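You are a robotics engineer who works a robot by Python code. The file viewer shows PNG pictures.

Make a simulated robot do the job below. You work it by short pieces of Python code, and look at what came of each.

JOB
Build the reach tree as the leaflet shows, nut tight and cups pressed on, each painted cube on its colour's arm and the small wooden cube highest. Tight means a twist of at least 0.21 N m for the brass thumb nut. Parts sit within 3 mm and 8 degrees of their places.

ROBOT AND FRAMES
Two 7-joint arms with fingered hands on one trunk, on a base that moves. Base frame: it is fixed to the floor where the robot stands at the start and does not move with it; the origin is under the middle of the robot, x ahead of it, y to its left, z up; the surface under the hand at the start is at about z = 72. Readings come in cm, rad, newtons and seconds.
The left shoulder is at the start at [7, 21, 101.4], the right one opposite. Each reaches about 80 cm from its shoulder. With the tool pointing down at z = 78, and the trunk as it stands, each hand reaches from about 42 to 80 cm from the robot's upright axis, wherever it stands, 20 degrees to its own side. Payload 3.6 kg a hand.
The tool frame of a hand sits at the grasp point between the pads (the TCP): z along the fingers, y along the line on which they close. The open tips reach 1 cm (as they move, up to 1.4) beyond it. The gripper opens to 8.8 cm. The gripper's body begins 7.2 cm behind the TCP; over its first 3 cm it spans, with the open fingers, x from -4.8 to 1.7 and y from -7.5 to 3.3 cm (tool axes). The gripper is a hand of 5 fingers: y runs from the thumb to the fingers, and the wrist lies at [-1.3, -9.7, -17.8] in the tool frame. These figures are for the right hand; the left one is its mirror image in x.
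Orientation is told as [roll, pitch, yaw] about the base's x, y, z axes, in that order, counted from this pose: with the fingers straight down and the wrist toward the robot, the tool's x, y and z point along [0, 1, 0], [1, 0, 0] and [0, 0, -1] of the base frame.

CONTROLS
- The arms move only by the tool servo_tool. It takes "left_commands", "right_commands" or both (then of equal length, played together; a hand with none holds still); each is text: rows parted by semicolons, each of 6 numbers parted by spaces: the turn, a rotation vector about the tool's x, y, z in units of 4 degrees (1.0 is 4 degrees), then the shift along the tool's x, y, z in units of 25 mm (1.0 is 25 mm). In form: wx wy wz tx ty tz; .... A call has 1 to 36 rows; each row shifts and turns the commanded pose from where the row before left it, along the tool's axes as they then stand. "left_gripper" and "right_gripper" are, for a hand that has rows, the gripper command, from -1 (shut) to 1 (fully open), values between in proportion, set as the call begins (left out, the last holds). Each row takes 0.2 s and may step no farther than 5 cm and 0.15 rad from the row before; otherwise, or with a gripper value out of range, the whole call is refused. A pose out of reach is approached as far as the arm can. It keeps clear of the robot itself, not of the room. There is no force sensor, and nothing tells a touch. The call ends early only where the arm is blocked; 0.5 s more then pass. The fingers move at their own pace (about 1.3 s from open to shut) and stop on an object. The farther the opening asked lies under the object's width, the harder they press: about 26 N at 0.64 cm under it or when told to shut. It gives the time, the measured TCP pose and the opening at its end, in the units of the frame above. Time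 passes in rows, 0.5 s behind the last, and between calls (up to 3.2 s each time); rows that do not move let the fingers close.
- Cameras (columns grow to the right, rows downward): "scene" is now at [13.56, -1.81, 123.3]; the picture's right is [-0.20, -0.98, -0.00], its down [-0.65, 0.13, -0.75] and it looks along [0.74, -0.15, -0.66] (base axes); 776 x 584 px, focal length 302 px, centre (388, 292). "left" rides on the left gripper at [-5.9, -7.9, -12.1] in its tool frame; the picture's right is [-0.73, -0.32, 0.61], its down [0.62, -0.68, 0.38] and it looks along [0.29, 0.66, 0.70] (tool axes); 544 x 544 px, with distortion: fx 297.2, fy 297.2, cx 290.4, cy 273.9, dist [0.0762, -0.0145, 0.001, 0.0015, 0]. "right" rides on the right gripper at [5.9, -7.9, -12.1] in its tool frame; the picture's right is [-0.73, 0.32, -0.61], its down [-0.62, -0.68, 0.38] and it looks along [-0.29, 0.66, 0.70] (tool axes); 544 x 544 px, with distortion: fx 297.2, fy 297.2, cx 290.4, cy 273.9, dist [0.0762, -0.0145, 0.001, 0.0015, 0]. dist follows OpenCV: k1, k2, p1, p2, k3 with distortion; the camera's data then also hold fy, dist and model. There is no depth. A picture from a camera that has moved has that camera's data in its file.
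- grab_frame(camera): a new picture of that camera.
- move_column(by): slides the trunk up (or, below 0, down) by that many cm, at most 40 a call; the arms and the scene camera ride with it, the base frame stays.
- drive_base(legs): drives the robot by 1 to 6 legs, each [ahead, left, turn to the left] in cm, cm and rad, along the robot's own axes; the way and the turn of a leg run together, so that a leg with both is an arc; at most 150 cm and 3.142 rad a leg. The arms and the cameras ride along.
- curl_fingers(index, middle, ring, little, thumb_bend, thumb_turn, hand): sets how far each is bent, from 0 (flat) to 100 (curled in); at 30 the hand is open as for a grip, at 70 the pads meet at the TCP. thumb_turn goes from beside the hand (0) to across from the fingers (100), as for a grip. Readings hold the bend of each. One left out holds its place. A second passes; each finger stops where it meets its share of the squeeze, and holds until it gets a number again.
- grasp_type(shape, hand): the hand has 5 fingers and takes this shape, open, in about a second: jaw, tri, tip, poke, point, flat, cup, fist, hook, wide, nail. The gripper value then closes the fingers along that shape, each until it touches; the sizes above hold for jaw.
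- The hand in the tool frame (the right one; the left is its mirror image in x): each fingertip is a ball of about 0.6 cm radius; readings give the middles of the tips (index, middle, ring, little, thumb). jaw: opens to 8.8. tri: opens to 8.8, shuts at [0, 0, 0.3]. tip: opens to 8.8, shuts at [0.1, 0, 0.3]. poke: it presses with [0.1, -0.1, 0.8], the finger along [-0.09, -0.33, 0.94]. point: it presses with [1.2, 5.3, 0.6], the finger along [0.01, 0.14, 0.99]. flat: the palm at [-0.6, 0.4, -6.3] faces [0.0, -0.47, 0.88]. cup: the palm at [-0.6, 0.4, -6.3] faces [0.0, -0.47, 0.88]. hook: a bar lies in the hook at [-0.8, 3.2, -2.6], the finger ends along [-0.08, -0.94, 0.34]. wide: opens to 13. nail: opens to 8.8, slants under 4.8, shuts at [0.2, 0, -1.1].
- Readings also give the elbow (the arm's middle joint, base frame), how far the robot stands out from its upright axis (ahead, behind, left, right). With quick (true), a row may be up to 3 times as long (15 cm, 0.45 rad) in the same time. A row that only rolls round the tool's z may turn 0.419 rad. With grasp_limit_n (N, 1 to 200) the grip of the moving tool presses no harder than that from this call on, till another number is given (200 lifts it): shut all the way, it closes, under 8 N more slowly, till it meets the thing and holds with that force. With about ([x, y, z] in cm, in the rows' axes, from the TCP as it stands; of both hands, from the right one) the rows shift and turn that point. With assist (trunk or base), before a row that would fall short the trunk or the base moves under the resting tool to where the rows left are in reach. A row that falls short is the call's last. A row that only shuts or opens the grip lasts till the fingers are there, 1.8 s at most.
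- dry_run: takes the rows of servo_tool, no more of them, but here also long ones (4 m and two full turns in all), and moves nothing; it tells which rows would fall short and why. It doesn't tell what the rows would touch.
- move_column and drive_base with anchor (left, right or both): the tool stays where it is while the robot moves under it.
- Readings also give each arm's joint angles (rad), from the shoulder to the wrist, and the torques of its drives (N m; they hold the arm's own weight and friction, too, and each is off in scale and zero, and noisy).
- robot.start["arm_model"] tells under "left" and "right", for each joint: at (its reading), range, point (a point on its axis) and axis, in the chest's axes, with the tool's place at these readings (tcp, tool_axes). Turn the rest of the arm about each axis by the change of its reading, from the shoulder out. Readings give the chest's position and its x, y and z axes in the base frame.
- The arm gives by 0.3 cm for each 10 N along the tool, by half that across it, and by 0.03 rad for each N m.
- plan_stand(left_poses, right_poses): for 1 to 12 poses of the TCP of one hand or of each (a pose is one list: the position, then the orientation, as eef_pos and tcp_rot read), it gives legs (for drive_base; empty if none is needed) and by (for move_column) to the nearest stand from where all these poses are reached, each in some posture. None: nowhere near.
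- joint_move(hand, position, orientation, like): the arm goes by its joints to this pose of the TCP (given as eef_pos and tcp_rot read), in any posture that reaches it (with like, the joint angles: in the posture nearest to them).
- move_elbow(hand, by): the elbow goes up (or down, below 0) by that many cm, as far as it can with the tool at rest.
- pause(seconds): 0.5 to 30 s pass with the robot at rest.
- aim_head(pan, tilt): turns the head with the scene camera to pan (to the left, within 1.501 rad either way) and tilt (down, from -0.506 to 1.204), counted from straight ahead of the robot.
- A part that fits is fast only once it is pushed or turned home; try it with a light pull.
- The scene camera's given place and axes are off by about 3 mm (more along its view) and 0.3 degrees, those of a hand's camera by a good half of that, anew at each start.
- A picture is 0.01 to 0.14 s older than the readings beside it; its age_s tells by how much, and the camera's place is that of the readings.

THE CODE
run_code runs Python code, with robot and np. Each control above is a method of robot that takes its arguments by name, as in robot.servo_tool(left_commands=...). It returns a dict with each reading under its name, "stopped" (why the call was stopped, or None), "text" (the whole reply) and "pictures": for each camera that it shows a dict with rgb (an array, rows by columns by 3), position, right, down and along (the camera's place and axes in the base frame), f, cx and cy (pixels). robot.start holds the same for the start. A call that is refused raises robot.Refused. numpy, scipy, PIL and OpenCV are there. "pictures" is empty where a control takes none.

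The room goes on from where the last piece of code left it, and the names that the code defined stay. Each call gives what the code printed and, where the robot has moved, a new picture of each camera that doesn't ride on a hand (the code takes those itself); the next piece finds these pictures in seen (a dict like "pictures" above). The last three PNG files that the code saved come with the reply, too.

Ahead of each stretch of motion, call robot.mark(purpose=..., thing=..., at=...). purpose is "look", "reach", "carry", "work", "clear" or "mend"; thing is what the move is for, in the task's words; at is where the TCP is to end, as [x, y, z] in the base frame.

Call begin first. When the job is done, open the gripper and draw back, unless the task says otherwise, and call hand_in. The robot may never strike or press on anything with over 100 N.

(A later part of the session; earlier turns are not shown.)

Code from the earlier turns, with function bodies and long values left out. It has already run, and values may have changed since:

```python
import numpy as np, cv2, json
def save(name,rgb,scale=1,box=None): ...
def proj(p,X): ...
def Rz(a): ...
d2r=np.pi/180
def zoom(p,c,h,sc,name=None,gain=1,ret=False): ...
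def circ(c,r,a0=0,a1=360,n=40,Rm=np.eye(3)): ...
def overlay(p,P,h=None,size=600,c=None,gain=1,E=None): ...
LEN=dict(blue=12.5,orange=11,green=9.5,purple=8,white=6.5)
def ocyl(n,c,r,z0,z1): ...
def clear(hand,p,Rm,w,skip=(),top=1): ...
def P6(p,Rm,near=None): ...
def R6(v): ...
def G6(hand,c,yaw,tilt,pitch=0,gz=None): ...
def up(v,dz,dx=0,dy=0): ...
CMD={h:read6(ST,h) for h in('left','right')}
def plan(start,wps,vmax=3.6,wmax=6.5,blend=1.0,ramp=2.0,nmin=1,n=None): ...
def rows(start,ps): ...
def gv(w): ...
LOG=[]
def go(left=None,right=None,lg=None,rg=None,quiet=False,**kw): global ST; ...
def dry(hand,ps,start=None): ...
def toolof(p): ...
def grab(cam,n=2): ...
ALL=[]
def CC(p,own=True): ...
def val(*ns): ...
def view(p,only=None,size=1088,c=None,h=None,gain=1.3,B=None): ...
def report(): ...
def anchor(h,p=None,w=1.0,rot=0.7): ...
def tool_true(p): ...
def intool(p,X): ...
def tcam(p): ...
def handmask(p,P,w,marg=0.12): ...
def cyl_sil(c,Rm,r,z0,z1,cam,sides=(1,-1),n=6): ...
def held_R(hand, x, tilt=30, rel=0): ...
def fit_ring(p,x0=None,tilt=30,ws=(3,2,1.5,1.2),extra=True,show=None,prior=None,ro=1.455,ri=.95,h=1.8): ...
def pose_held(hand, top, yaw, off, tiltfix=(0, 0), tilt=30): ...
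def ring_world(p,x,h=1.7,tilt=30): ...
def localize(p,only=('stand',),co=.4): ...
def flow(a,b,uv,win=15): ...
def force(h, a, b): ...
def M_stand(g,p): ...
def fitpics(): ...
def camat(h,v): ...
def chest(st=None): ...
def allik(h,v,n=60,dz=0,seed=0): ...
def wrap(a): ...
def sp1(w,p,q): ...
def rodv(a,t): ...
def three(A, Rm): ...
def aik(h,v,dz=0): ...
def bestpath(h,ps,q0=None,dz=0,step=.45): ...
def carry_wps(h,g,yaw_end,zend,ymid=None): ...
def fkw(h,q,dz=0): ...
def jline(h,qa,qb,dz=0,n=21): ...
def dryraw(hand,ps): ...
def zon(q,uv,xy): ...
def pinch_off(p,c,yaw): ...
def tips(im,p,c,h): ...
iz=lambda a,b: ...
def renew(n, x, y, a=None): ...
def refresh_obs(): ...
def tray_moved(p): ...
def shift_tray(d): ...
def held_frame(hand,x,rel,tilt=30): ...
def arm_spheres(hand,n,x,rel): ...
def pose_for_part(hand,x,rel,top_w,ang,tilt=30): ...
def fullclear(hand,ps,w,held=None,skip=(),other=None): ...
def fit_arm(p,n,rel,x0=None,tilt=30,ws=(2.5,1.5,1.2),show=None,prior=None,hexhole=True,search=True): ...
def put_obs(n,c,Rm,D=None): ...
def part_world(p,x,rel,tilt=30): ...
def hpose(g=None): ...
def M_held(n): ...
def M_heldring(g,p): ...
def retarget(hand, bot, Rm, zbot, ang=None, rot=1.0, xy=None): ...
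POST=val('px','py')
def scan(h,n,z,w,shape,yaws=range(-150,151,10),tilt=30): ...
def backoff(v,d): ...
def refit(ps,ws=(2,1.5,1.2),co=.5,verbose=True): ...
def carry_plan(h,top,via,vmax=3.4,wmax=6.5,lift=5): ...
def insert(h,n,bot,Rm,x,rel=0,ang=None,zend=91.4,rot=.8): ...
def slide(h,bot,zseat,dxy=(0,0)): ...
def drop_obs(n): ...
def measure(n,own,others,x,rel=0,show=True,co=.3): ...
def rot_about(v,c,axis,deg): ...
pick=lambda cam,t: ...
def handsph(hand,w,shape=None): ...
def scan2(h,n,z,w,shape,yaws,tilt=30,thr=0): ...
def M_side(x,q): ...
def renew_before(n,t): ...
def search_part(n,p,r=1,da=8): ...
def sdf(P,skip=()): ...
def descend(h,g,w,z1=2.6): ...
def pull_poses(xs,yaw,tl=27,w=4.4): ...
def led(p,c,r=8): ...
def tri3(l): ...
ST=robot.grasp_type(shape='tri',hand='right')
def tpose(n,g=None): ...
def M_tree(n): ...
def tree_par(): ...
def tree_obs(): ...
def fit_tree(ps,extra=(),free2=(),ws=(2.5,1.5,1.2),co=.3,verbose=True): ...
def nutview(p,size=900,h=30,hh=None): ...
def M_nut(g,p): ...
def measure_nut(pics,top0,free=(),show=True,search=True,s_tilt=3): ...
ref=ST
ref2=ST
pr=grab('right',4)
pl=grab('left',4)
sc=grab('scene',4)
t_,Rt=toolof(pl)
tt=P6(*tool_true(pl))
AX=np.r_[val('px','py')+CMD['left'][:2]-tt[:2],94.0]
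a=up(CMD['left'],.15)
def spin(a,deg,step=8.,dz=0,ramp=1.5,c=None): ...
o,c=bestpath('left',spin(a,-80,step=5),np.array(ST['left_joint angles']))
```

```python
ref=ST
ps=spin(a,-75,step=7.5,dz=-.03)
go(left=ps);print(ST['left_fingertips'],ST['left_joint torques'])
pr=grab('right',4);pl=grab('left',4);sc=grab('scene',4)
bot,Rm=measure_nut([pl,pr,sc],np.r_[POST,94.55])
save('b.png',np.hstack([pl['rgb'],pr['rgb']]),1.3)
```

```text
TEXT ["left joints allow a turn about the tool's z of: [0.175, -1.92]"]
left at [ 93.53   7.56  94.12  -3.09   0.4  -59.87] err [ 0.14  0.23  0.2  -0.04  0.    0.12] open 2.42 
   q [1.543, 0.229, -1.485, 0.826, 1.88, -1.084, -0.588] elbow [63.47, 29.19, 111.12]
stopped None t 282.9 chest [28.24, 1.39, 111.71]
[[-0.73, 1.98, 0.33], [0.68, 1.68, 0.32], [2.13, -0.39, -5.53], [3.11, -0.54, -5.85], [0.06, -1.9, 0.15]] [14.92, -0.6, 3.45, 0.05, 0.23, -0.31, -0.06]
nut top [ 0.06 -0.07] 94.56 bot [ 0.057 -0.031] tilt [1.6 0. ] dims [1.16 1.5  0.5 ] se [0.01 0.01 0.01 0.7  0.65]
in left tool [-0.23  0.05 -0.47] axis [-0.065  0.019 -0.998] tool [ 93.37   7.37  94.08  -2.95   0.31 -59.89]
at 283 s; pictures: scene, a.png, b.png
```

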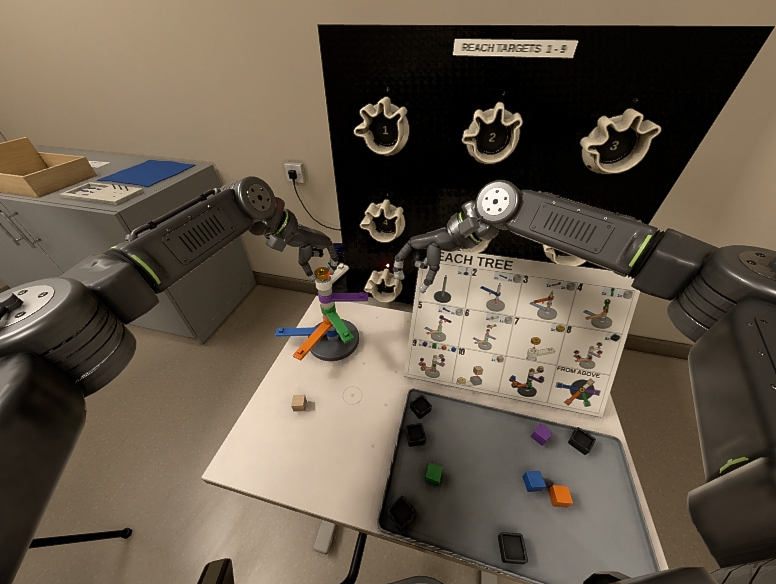

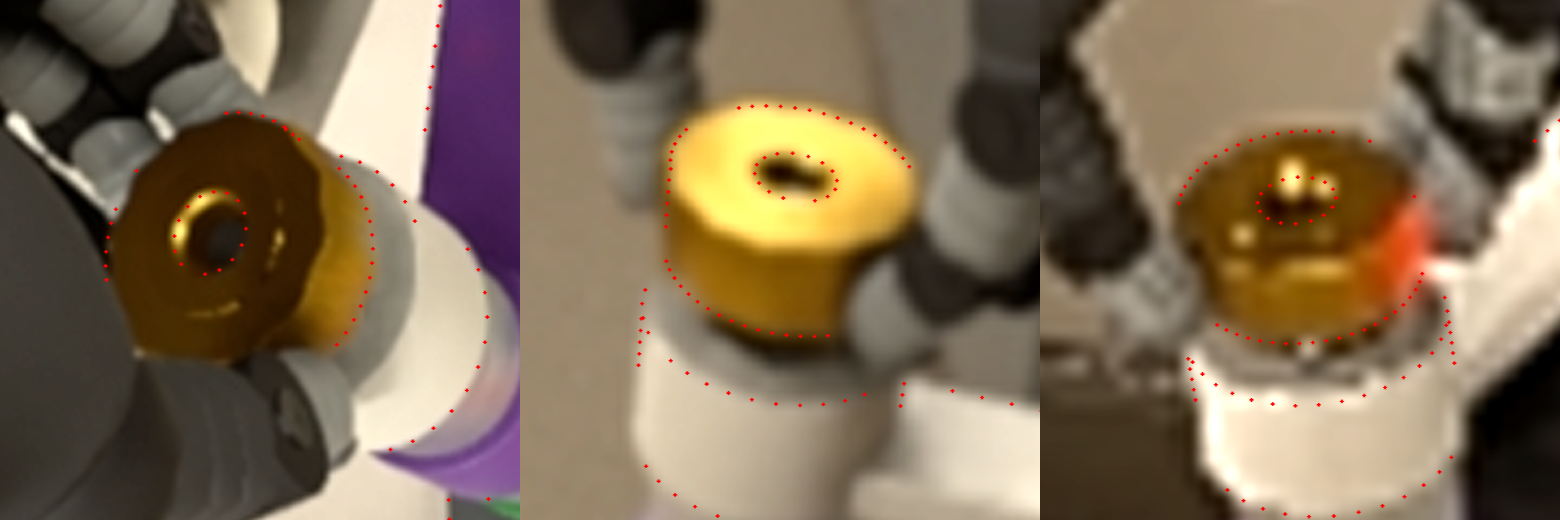

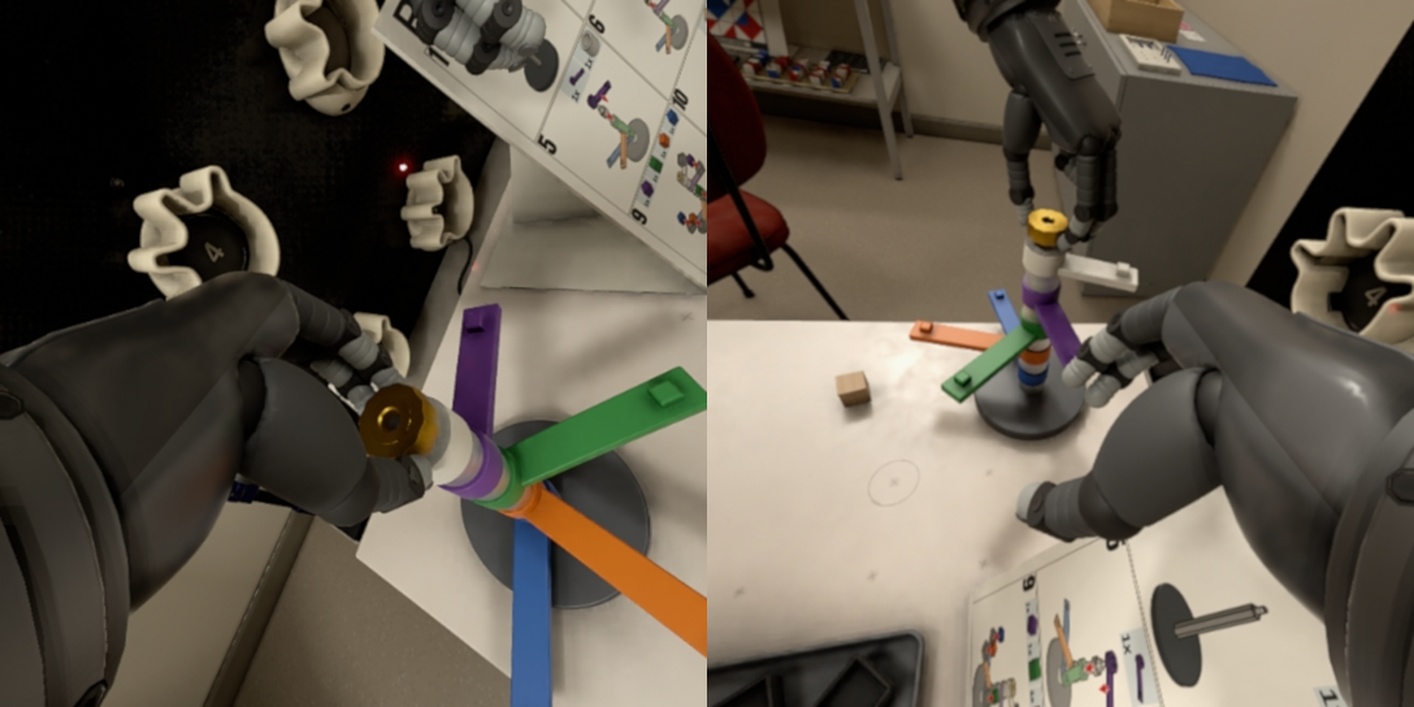

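```python
p146=[p for p in ALL if p['cam']=='right' and p.get('st') and 145<p['st']['clock']<150]
ims=[]
for p in p146[:3]:
    q=CC(p);c=np.r_[val('nutx','nuty'),72.36];P=np.vstack([circ(c+[0,0,1.6],1.5,0,360,36)[0],circ(c+[0,0,.42],1.5,0,360,36)[0],circ(c,.9,0,360,18)[0]])
    ims.append(np.vstack([overlay(q,P,c=proj(q,c+[0,0,.8]),h=28,size=500,gain=1.5),overlay(q,P[:1],c=proj(q,c+[0,0,.8]),h=28,size=500,gain=1.5)]))
save('a.png',np.hstack(ims))
pq=pick('right',226.0);save('b.png',np.hstack([zoom(pq,(362,65),45,8)[0],zoom(pq,(175,140),45,8)[0]]))
```

```text
at 283 s; pictures: a.png, b.png
```

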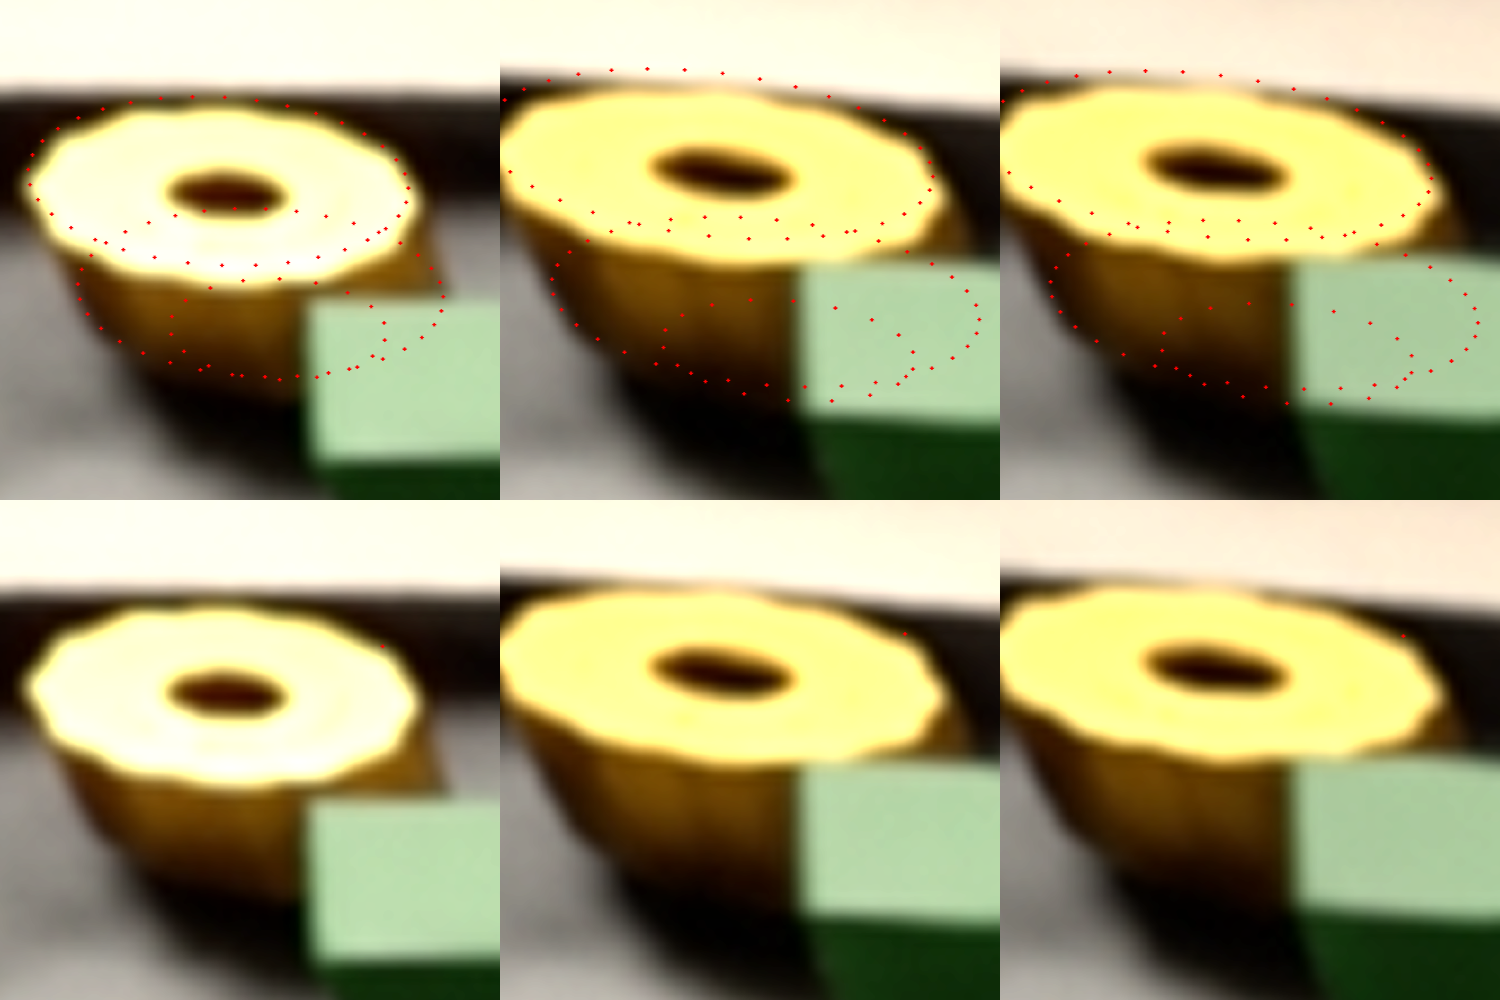

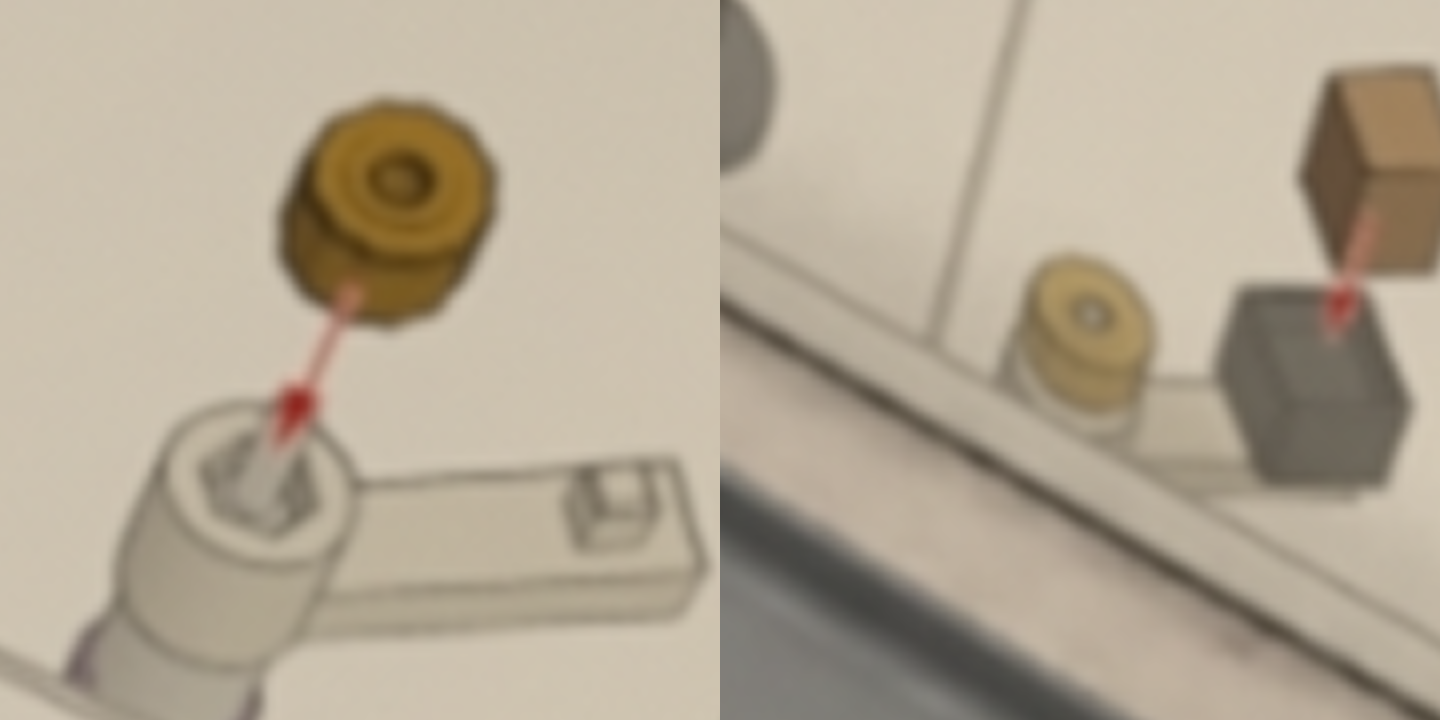

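```python
AXN=np.array([93.2,7.2])
def N6(yaw,z):return np.r_[AXN,z,0,0,yaw]
def ramp_s(N,ramp=1.5):
    tt=np.linspace(0,N,N*20+1);v=np.minimum(1,np.minimum(tt,N-tt)/ramp);s=np.r_[0,np.cumsum(v[1:]+v[:-1])];return (s[::20]/s[-1])[1:]
def roll_rows(deg,N):
    s=np.diff(np.r_[0,ramp_s(N)])*deg;return '; '.join(f'0 0 {-d/4:.4f} 0 0 0' for d in s)
def raw(h,rows_,g=None,end=None,**kw):
    global ST
    a={h+'_commands':rows_};a.update(kw)
    if g is not None:a[h+'_gripper']=gv(g)
    r=robot.servo_tool(**a);ST=r;CMD[h]=np.array(end,float);LOG.append(({k:CMD[k].copy() for k in CMD},r))
    if r['stopped'] or 'short' in r['text']:print('!!',r['text'])
    return r
NUTZ=94.56
a=CMD['left'];b=N6(-60+16,NUTZ-.55+.3)
# first return: the hand also squares up over the axis
ps=[a]+plan(a,[N6(60,NUTZ-.55+.3)],wmax=8.3,ramp=1.2)
print(len(ps),dry('left',ps),fullclear('left',ps,4.4,skip=('stub',)))
go(left=ps,lg=4.4)
pr=grab('right',4);pl=grab('left',4);sc=grab('scene',4)
bot,Rm=measure_nut([pl,pr,sc],np.r_[POST,94.55]);print(ST['left_fingertips'])
save('b.png',np.hstack([pl['rgb'],pr['rgb']]),1.3)
```

```text
17 every row is in reach [(0.73, 'white_hub', 'thumb', 2), (1.32, 'white_bar', 'nail', 0), (1.72, 'post', 'index', 0), (2.46, 't_s5', 'nail', 0), (2.77, 'white_stud', 'index', 1)]
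TEXT ["left joints allow a turn about the tool's z of: [2.443, 0.0]"]
left at [93.28  7.36 94.51 -0.23  0.06 60.28] err [ 0.08  0.16  0.2  -0.23  0.06  0.28] open 4.44 
   q [1.861, -0.267, -2.402, 0.667, 1.834, -1.419, 1.805] elbow [62.32, 15.06, 117.74]
stopped None t 287.9 chest [28.23, 1.31, 111.4]
nut top [ 0.01 -0.12] 94.65 bot [ 0.022 -0.112] tilt [ 0.3 -0.7] dims [1.16 1.5  0.5 ] se [0.01 0.02 0.02 0.8  0.93]
in left tool [ 0.05 -0.04 -0.16] axis [ 0.006 -0.008 -1.   ] tool [93.22  7.2  94.49 -0.09 -0.14 59.96]
[[-0.72, 2.83, 0.3], [0.7, 2.78, 0.29], [2.12, -0.63, -4.55], [2.92, -0.72, -5.23], [0.07, -2.92, 0.25]]
at 288 s; pictures: scene, a.png, b.png
```

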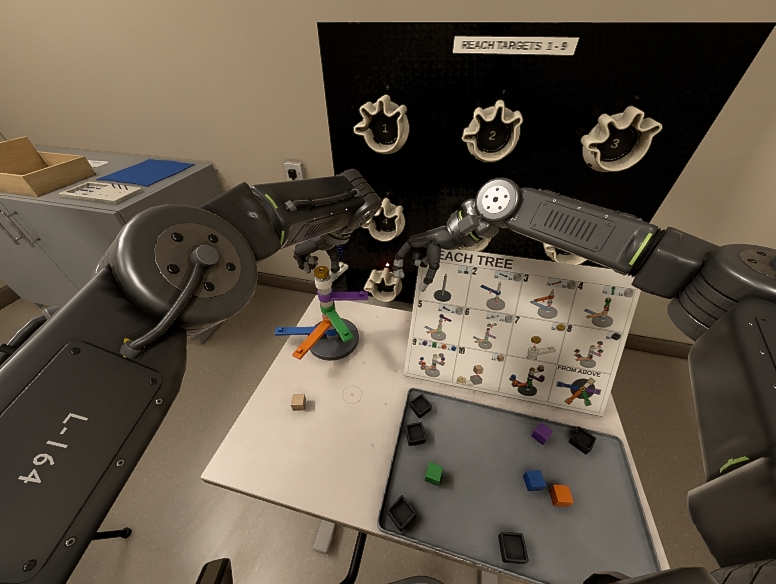

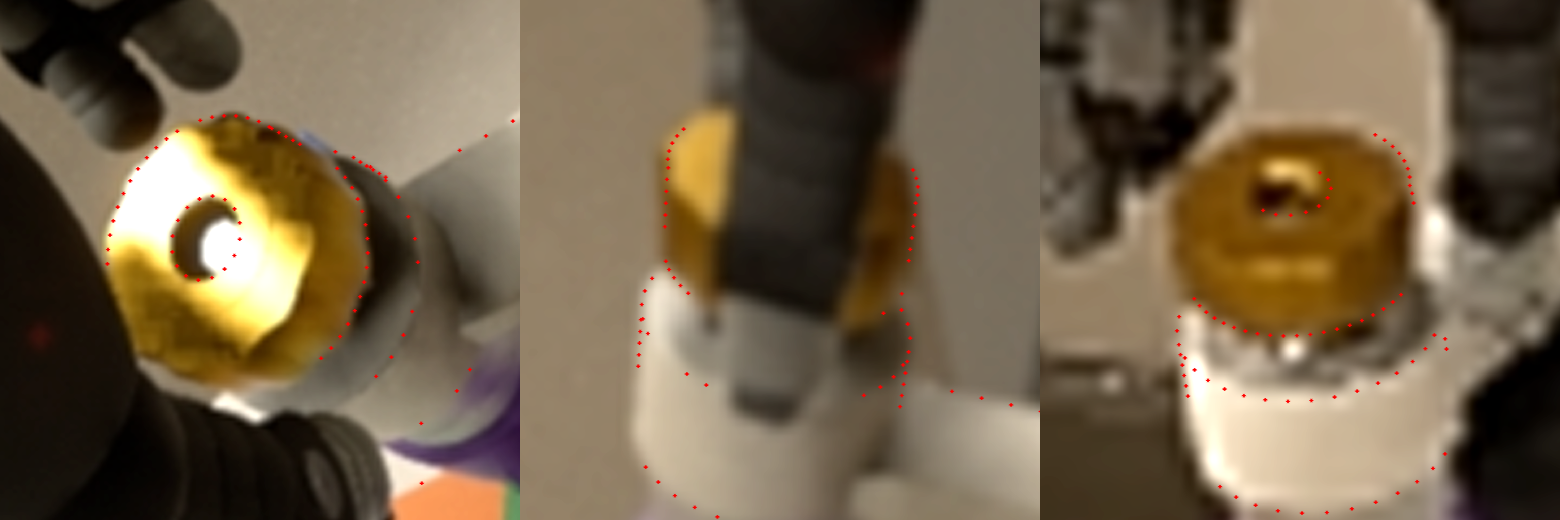

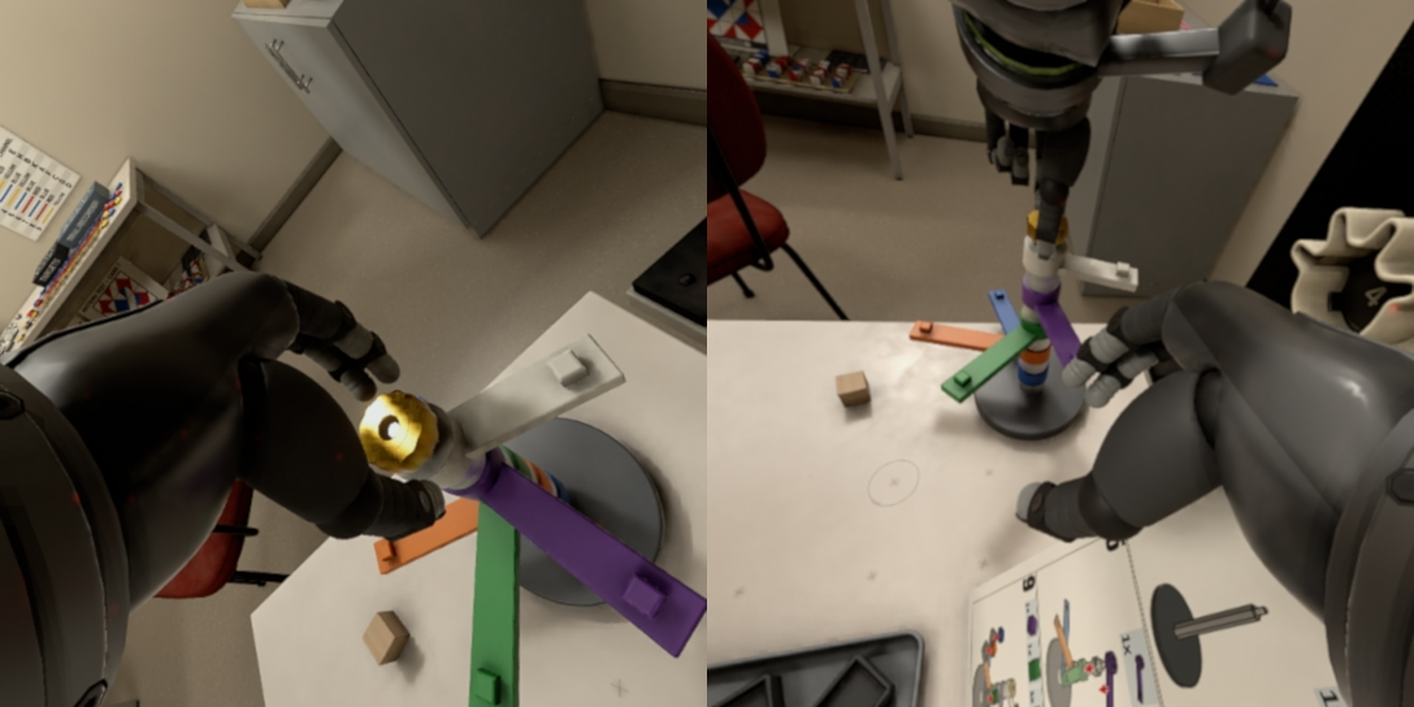

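```python
ZT=CMD['left'][2]-.2
go(left=[N6(60,ZT)],quiet=True)
def turn(y0,y1,z,N=11,lim=10):
    raw('left','0 0 0 0 0 0; '+roll_rows(y1-y0,N),g=0,end=N6(y1,z),grasp_limit_n=lim)
def back(y0,y1,z0,z1,N=8):
    raw('left',f'0 0 0 0 0 0; '+roll_rows(y1-y0,N)+(f'; 0 0 0 0 0 {(z0-z1)/2.5:.4f}' if abs(z0-z1)>1e-4 else ''),g=4.3,end=N6(y1,z1))
print(roll_rows(-125,11));print(rows(N6(60,ZT),[N6(55,ZT)]))
```

```text
TEXT ["left joints allow a turn about the tool's z of: [2.443, 0.0]"]
0 0 1.0965 0 0 0; 0 0 3.0154 0 0 0; 0 0 3.2895 0 0 0; 0 0 3.2895 0 0 0; 0 0 3.2895 0 0 0; 0 0 3.2895 0 0 0; 0 0 3.2895 0 0 0; 0 0 3.2895 0 0 0; 0 0 3.2895 0 0 0; 0 0 3.0154 0 0 0; 0 0 1.0965 0 0 0
0.0000 0.0000 1.2500 0.0000 0.0000 0.0000
at 288 s; pictures: scene
```

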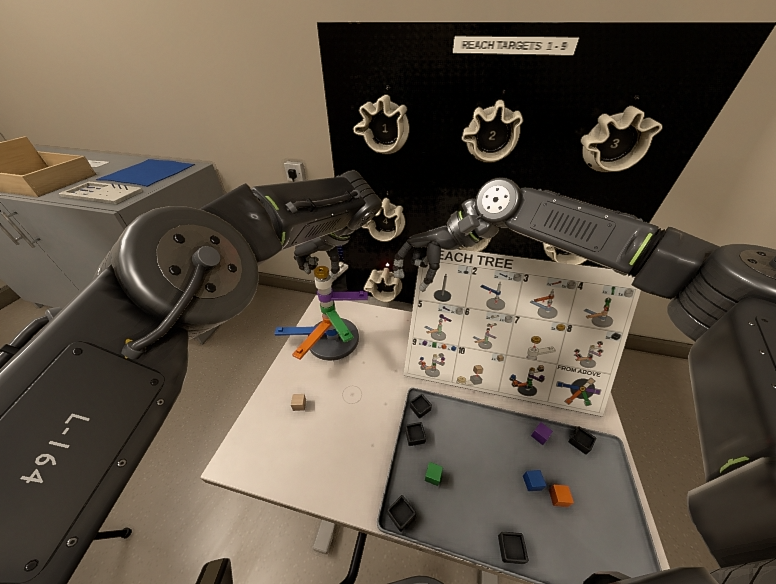

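```python
def look_nut(z0,show=True):
    global pr,pl,sc
    pr=grab('right',4);pl=grab('left',4);sc=grab('scene',3)
    bot,Rm=measure_nut([pl,pr,sc],np.r_[93.19,7.22,z0],show=show,search=False,s_tilt=1);return hpose()[0][2]
def tree_shift(p,p0):
    # picture shift of the three stud ends between two pictures of the resting right camera
    out=[]
    for n in('orange','green','white'):
        c,Rm=tpose(n);u=proj(CC(p0),c+Rm@[LEN[n],0,.8]).round().astype(int);A=p0['rgb'][u[1]-14:u[1]+14,u[0]-14:u[0]+14].mean(2).astype(np.float32);B=p['rgb'][u[1]-14:u[1]+14,u[0]-14:u[0]+14].mean(2).astype(np.float32)
        out.append(np.round(cv2.phaseCorrelate(A,B,cv2.createHanningWindow((28,28),cv2.CV_32F))[0],1))
    return np.array(out).tolist()
PR0=pick('right',274.1);t0=ST['clock']
turn(60,-65,ZT);print('dt',ST['clock']-t0,ST['left_opening'],ST['left_joint angles'],ST['left_eef_pos'],ST['left_tcp_rot'])
z=look_nut(94.52);print(tree_shift(pr,PR0))
```

```text
dt 3.6000000000000227 2.51 [1.583, 0.237, -1.564, 0.85, 1.969, -1.058, -0.693] [93.22, 7.19, 94.22] [-0.001, -0.003, -1.134]
nut top [ 0.07 -0.04] 94.51 bot [ 0.067 -0.018] tilt [1. 0.] dims [1.16 1.5  0.5 ] se [0.01 0.01 0.02 0.6  0.58]
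in left tool [ 0.12 -0.   -0.32] axis [-0.009  0.019 -1.   ] tool [ 93.11   7.21  94.19  -0.13  -0.17 -65.16]
[[0.1, 0.1], [0.1, -0.1], [0.1, -0.4]]
at 292 s; pictures: scene, a.png
```

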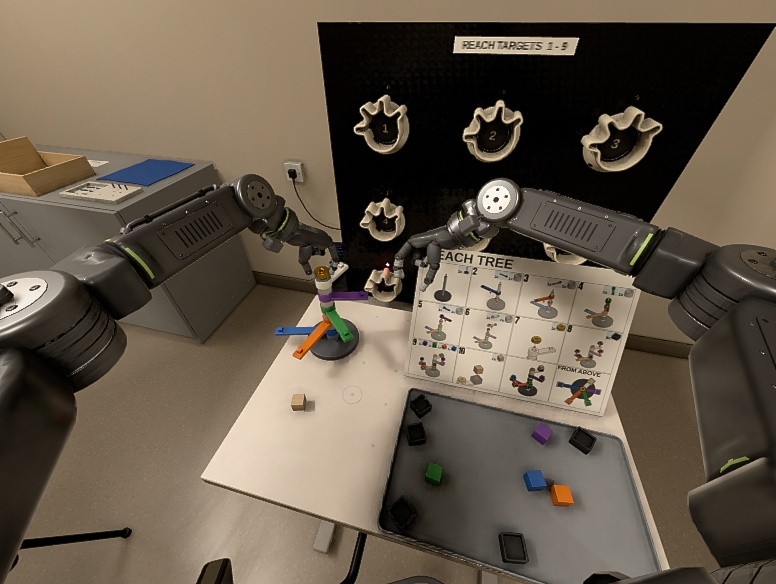

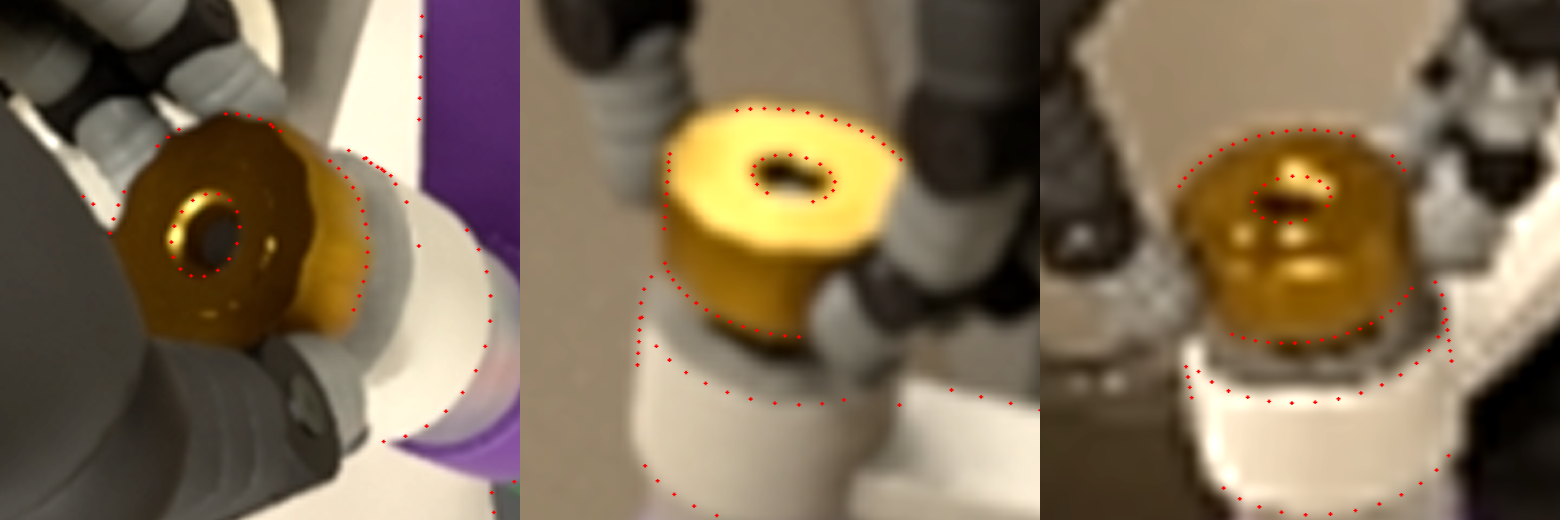

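```python
def back(y0,y1,z0,z1,N=8):
    r=roll_rows(y1-y0,N).split('; ');l=r[-1].split();l[5]=f'{(z0-z1)/2.5:.4f}';r[-1]=' '.join(l)
    raw('left','0 0 0 0 0 0; '+'; '.join(r),g=4.3,end=N6(y1,z1))
HIST=[(0,94.59),(75,94.56),(200,94.51)];yy=-65
robot.mark(purpose='work',thing='brass thumb nut',at=[93.2,7.2,93.7])
for k in range(6):
    zt=HIST[-1][1]-.55+.3-.16
    back(yy,52,CMD['left'][2],zt);r1=ST
    turn(52,-68,zt);yy=-68
    z=look_nut(HIST[-1][1]-.04,show=k==5);sh=tree_shift(pr,PR0);HIST.append((HIST[-1][0]+120,round(z,3)))
    print(k,ST['clock'],ST['left_opening'],np.round(r1['left_eef_pos'],2),np.round(np.degrees([r1['left_tcp_rot'][2],ST['left_tcp_rot'][2]])),sh)
    if np.abs(sh).max()>1.2 or ST['stopped'] or HIST[-1][1]>HIST[-3][1]-.02:break
print(HIST)
```

```text
nut top [ 0.06 -0.05] 94.48 bot [ 0.055 -0.025] tilt [1.  0.3] dims [1.16 1.5  0.5 ] se [0.01 0.01 0.01 0.61 0.57]
in left tool [ 0.12  0.04 -0.36] axis [-0.006  0.022 -1.   ] tool [ 93.09   7.24  94.12  -0.21  -0.22 -68.07]
0 299.4 2.52 [93.3   7.27 94.15] [ 52. -68.] [[-0.4, -0.0], [-0.4, -0.2], [-0.4, -0.9]]
nut top [ 0.06 -0.04] 94.44 bot [ 0.058 -0.016] tilt [1.  0.2] dims [1.16 1.5  0.5 ] se [0.01 0.01 0.02 0.66 0.62]
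in left tool [ 0.11  0.06 -0.31] axis [-0.002  0.022 -1.   ] tool [ 93.09   7.27  94.13   0.09  -0.23 -67.81]
1 306.4 2.48 [93.29  7.36 94.15] [ 52. -68.] [[-0.1, 0.2], [-0.2, 0.2], [0.2, -0.2]]
nut top [ 0.07 -0.05] 94.41 bot [ 0.058 -0.031] tilt [0.8 0.3] dims [1.16 1.5  0.5 ] se [0.01 0.01 0.02 0.68 0.66]
in left tool [ 0.1  -0.   -0.28] axis [-0.006  0.018 -1.   ] tool [ 93.12   7.21  94.13  -0.37  -0.23 -68.04]
2 313.7 2.2 [93.27  7.33 94.18] [ 52. -68.] [[-0.3, -0.2], [-0.2, -0.2], [-0.4, -0.8]]
nut top [ 0.05 -0.04] 94.37 bot [ 0.049 -0.023] tilt [0.7 0.2] dims [1.16 1.5  0.5 ] se [0.01 0.01 0.01 0.65 0.64]
in left tool [ 0.1   0.04 -0.33] axis [-0.002  0.016 -1.   ] tool [ 93.1    7.26  94.04  -0.01  -0.14 -68.07]
3 320.8 2.52 [93.29  7.23 94.18] [ 52. -68.] [[0.1, 0.2], [0.4, 0.3], [0.1, -0.1]]
nut top [ 0.06 -0.05] 94.33 bot [ 0.062 -0.033] tilt [ 0.6 -0.1] dims [1.16 1.5  0.5 ] se [0.01 0.01 0.01 0.63 0.64]
in left tool [ 0.1   0.05 -0.33] axis [-0.011  0.01  -1.   ] tool [ 93.1    7.26  94.01  -0.3   -0.12 -68.05]
4 328.2 2.5 [93.21  7.37 94.19] [ 52. -68.] [[0.1, 0.4], [0.4, 0.4], [0.3, -0.2]]
nut top [ 0.03 -0.06] 94.31 bot [ 0.038 -0.046] tilt [ 0.4 -0.2] dims [1.16 1.5  0.5 ] se [0.01 0.01 0.01 0.67 0.65]
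in left tool [ 0.08  0.04 -0.33] axis [-0.003  0.01  -1.   ] tool [ 93.09   7.25  93.98   0.13  -0.25 -68.25]
5 335.6 2.35 [93.24  7.36 94.13] [ 52. -68.] [[-0.1, -0.0], [0.0, 0.1], [-0.1, -0.5]]
[(0, 94.59), (75, 94.56), (200, 94.51), (320, np.float64(94.476)), (440, np.float64(94.441)), (560, np.float64(94.41)), (680, np.float64(94.368)), (800, np.float64(94.334)), (920, np.float64(94.311))]
at 336 s; pictures: scene, a.png
```

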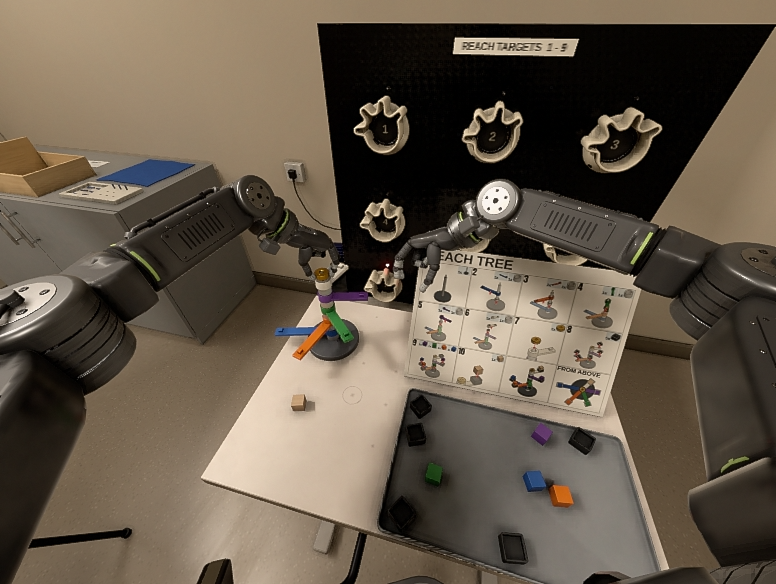

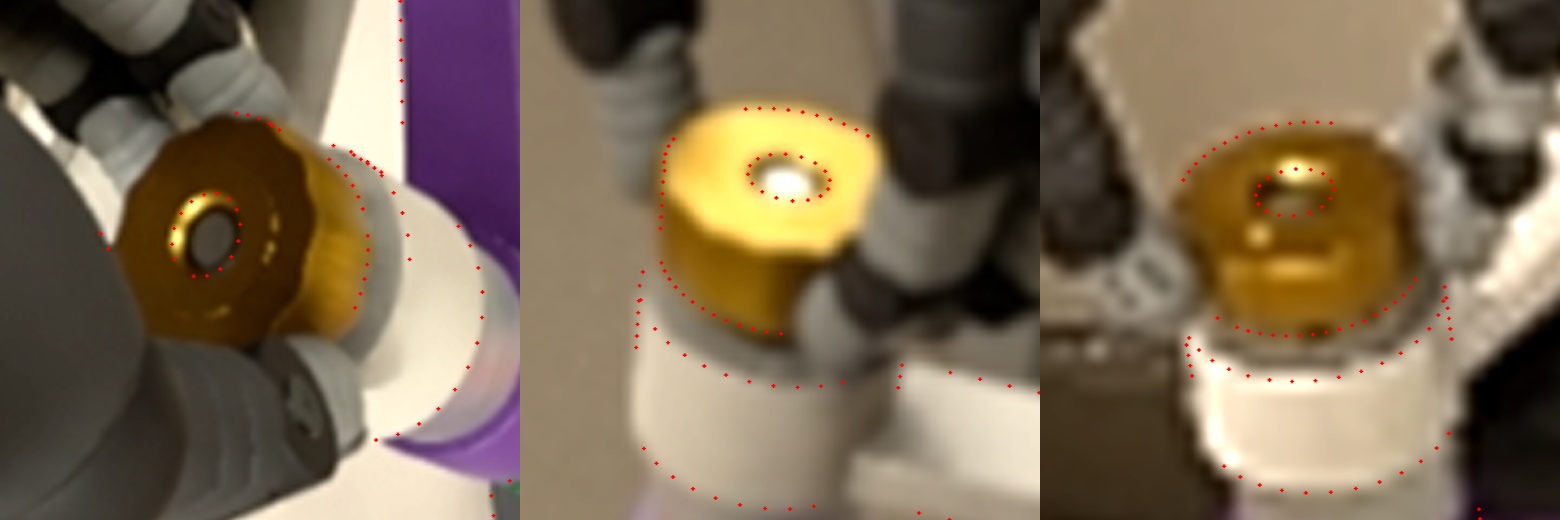

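```python
for k in range(3):
    zt=HIST[-1][1]-.55+.3-.16
    back(yy,52,CMD['left'][2],zt);r1=ST
    turn(52,-68,zt);yy=-68
    z=look_nut(HIST[-1][1]-.04,show=True);sh=tree_shift(pr,PR0);HIST.append((HIST[-1][0]+120,round(z,3)))
    print(k,ST['clock'],ST['left_opening'],sh,ST['left_joint torques'],ST['left_fingertips'][:2])
    if np.abs(sh).max()>1.2 or ST['stopped'] or HIST[-1][1]>HIST[-3][1]-.02 or z<94.2:break
print(HIST[-4:])
```

```text
nut top [ 0.04 -0.06] 94.27 bot [ 0.037 -0.049] tilt [0.4 0.3] dims [1.16 1.5  0.5 ] se [0.01 0.01 0.01 0.66 0.65]
in left tool [ 0.08  0.01 -0.27] axis [ 0.005  0.014 -1.   ] tool [ 93.12   7.22  94.     0.15  -0.36 -68.1 ]
0 342.7 2.22 [[-0.4, 0.0], [-0.0, -0.0], [-0.1, -0.5]] [17.09, 0.42, 4.31, 0.19, 0.44, -0.3, -0.03] [[-0.74, 1.81, 0.44], [0.71, 1.85, 0.38]]
nut top [ 0.04 -0.07] 94.19 bot [ 0.031 -0.049] tilt [0.8 0.5] dims [1.16 1.5  0.5 ] se [0.01 0.01 0.02 0.68 0.62]
in left tool [ 0.13  0.01 -0.31] axis [ 0.006  0.022 -1.   ] tool [ 93.07   7.19  93.89   0.2   -0.36 -68.23]
1 350.0 2.24 [[-0.1, -0.0], [-0.1, 0.1], [-0.1, -1.0]] [17.39, -1.16, 4.94, 0.49, 0.78, -0.28, 0.04] [[-0.78, 1.74, 0.34], [0.84, 1.81, 0.31]]
[(800, np.float64(94.334)), (920, np.float64(94.311)), (1040, np.float64(94.271)), (1160, np.float64(94.194))]
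at 350 s; pictures: scene, a.png
```

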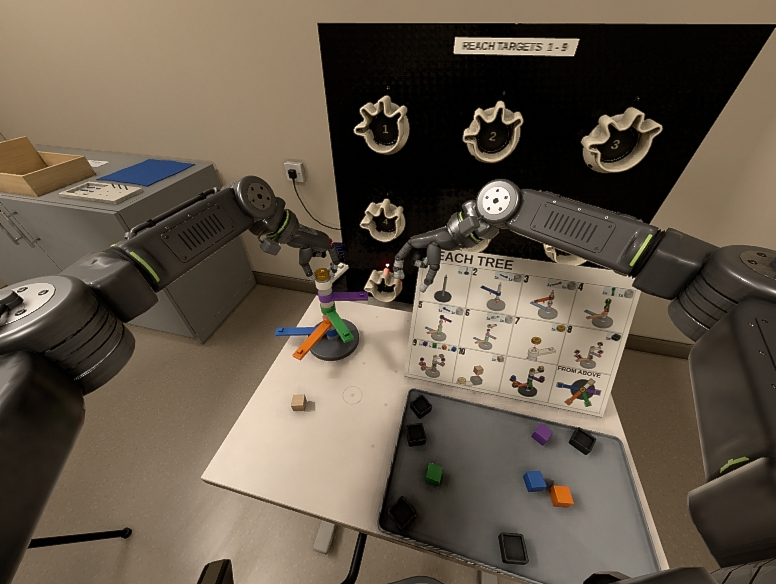

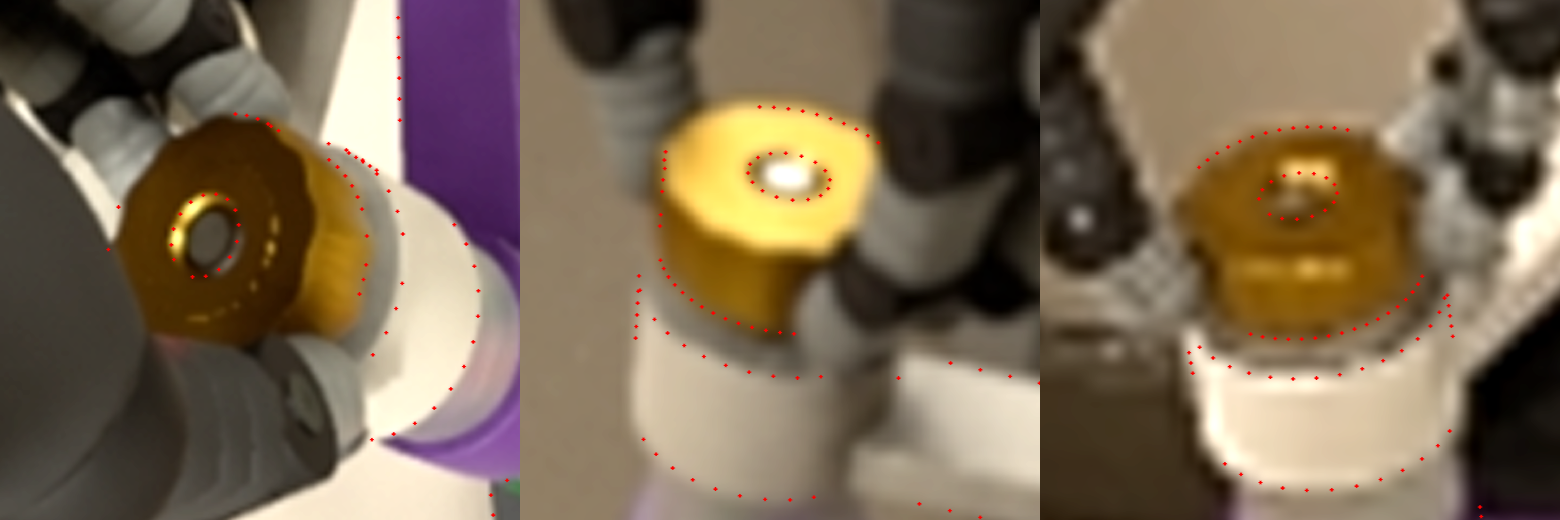

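```python
ocyl('t_nut',(93.19,7.24),1.55,92.6,94.22)
cb,Rb=tpose('blue');gL=G6('left',cb+Rb@[9.8,0,.3],val('blueA')[0]-90,12);print(gL)
a=CMD['left'];preL=up(gL,3)
psL=plan(a,[up(a,3),np.r_[93.5,19,93,-8,0,-35],up(preL,4),preL],vmax=2.8,blend=.8,ramp=2)
gR=np.r_[93.2,7.22,94.2-.55+.3,0,0,70];b=CMD['right']
psR=[b]*3+plan(b,[np.r_[91.5,3,99,8,0,62],up(gR,2.8)],vmax=2.4,blend=.8,ramp=2,n=len(psL)-3)
print(len(psL),fullclear('left',psL,4.3,skip=('t_nut',),other=psR),fullclear('right',psR,4.4,other=psL))
print(clear('left',gL[:3],R6(gL),4.0,top=5))
print(robot.dry_run(left_commands=rows(a,psL+[gL]),right_commands=rows(b,psR+[gR]))['text'][:300])
sw=[np.r_[gR[:5],y] for y in np.arange(70,-51,-8.)]
print(robot.dry_run(left_commands=rows(a,(psL+[gL]*17)[:34]),right_commands=rows(b,(psR+[gR]+sw)[:34]))['text'][:400],len(psR)+1+len(sw))
print(fullclear('right',sw,2.5,skip=('t_nut',),other=[gL]))
o,c=bestpath('right',psR+[gR]+sw,np.array(ST['right_joint angles']));print(c);print(o[len(psR)::2].round(2) if o is not None else '')
```

```text
[ 94.15044336  17.16775618  76.10205108 -12.           0.          -5.63235009]
15 [(1.03, 'stub', 'nail', 2), (1.05, 'white_hub', 'thumb', 0), (1.82, 'white_bar', 'nail', 0), (1.89, 'post', 'nail', 0), (2.18, 'blue_bar', 'nail', 14)] [(1.71, 't_nut', 'nail', 13), (2.54, 'stub', 'nail', 12), (3.04, 'white_hub', 'nail', 14), (3.85, 'post', 'nail', 14), (4.47, 'white_bar', 'nail', 14)]
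[(0.89, 'blue_bar', 'index'), (1.09, 'blue_stud', 'curled'), (2.66, 'table', 'nail'), (3.24, 'base', 'nail'), (5.37, 'orange_bar', 'thumb')]
every row is in reach
left fingertips at the last pose, as now bent (base frame): [[95.8, 16.2, 76.0], [96.1, 17.7, 75.8], [94.1, 20.4, 81.2], [94.2, 21.5, 81.4], [92.2, 17.4, 75.9]]
right fingertips at the last pose, as now bent (base frame): [[93.5, 10.1, 93.4], [94.8, 9.7, 93.3], [95.0, 6.0, 98.4
every row is in reach
left fingertips at the last pose, as now bent (base frame): [[95.8, 16.2, 76.0], [96.1, 17.7, 75.8], [94.1, 20.4, 81.2], [94.2, 21.5, 81.4], [92.2, 17.4, 75.9]]
right fingertips at the last pose, as now bent (base frame): [[95.5, 5.6, 93.4], [94.5, 4.7, 93.3], [91.2, 6.4, 98.4], [90.5, 5.7, 98.9], [91.3, 9.5, 93.4]] 32
[(0.1, 'white_hub', 'nail', 0), (0.83, 'stub', 'thumb', 0), (0.99, 'post', 'nail', 9), (1.36, 'white_bar', 'nail', 6), (2.11, 't_s5', 'nail', 0)]
no pose at 31
at 351 s; pictures: scene
```

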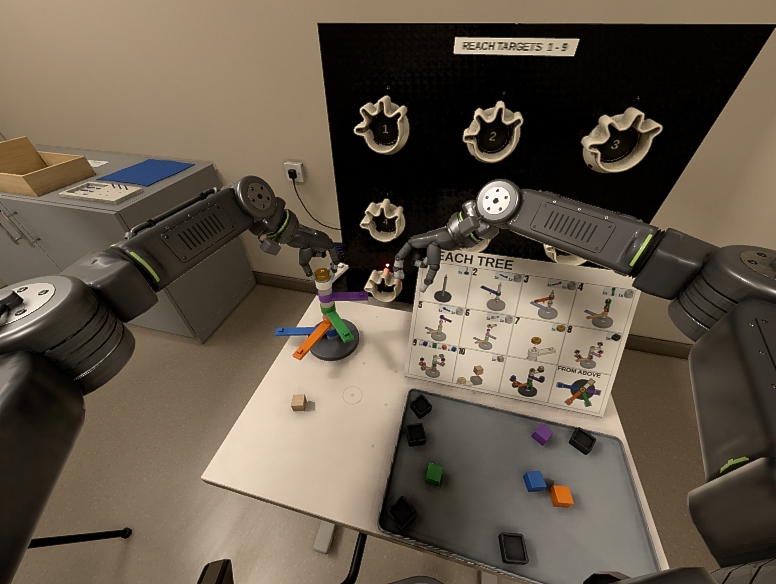

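```python
robot.mark(purpose='clear',thing='brass thumb nut',at=list(up(a,3)[:3]))
go(left=[a],lg=4.2,quiet=True)
robot.mark(purpose='reach',thing='blue arm, to steady the tree, and brass thumb nut',at=list(gL[:3]))
go(left=psL,right=psR)
pr=grab('right',4);pl=grab('left',4);sc=grab('scene',3)
for p in(pr,pl,sc):p['hide_top']=True
fit_tree([pr,pl,sc])
for p in(pl,pr):print(P6(*tool_true(p)).round(2),p['cmd'][p['cam']].round(2))
save('a.png',np.hstack([view(pl,size=750,c=(272,272),h=272),view(pr,size=750,c=(272,272),h=272)]))
```

```text
TEXT ["left joints allow a turn about the tool's z of: [0.175, -2.269]"]
TEXT ["left joints allow a turn about the tool's z of: [0.0, -1.222]", "right joints allow a turn about the tool's z of: [1.92, -0.175]"]
left at [ 94.2   17.34  79.17 -12.2    0.06  -5.73] err [ 0.05  0.17  0.07 -0.2   0.06 -0.1 ] open 4.17 
   q [1.47, 0.459, -1.939, 1.134, 1.367, -0.513, 0.787] elbow [61.12, 35.98, 108.09]
right at [93.14  7.3  96.5   0.11  0.34 69.9 ] err [-0.06  0.08 -0.25  0.11  0.34 -0.1 ] open 4.41 
   q [1.599, 0.169, -1.52, 0.826, 1.883, -1.073, -0.572] elbow [67.23, -19.19, 113.04]
stopped None t 357.2 chest [28.3, 1.59, 111.87]
BA n 699 sd 0.288
blue [-0.01  0.02 75.44 84.15 -0.25  1.15] dA 1.2 stud top [94.44 19.75 76.85] se [0.06 0.21 0.39]
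orange [  0.04  -0.01  79.19 144.76  -0.25  -0.68] dA 1.8 stud top [84.2  13.62 80.59] se [0.04 0.09 0.28]
green [  0.05   0.01  83.05 204.31   0.33   0.57] dA 1.4 stud top [84.53  3.41 84.35] se [0.03 0.13 0.36]
purple [  0.04   0.01  86.85 264.55   0.45   0.47] dA 1.6 stud top [92.42 -0.66 88.13] se [0.03 0.22 0.41]
white [  0.02  -0.04  90.65 324.02   1.07  -0.98] dA 1.1 stud top [98.46  3.44 91.88] se [0.04 0.19 0.29]
[ 94.12  17.2   79.19 -12.19  -0.01  -5.78] [ 94.15  17.17  79.1  -12.     0.    -5.63]
[93.18  7.37 96.5   0.25  0.26 69.99] [93.2   7.22 96.75  0.    0.   70.  ]
at 357 s; pictures: scene, a.png
```

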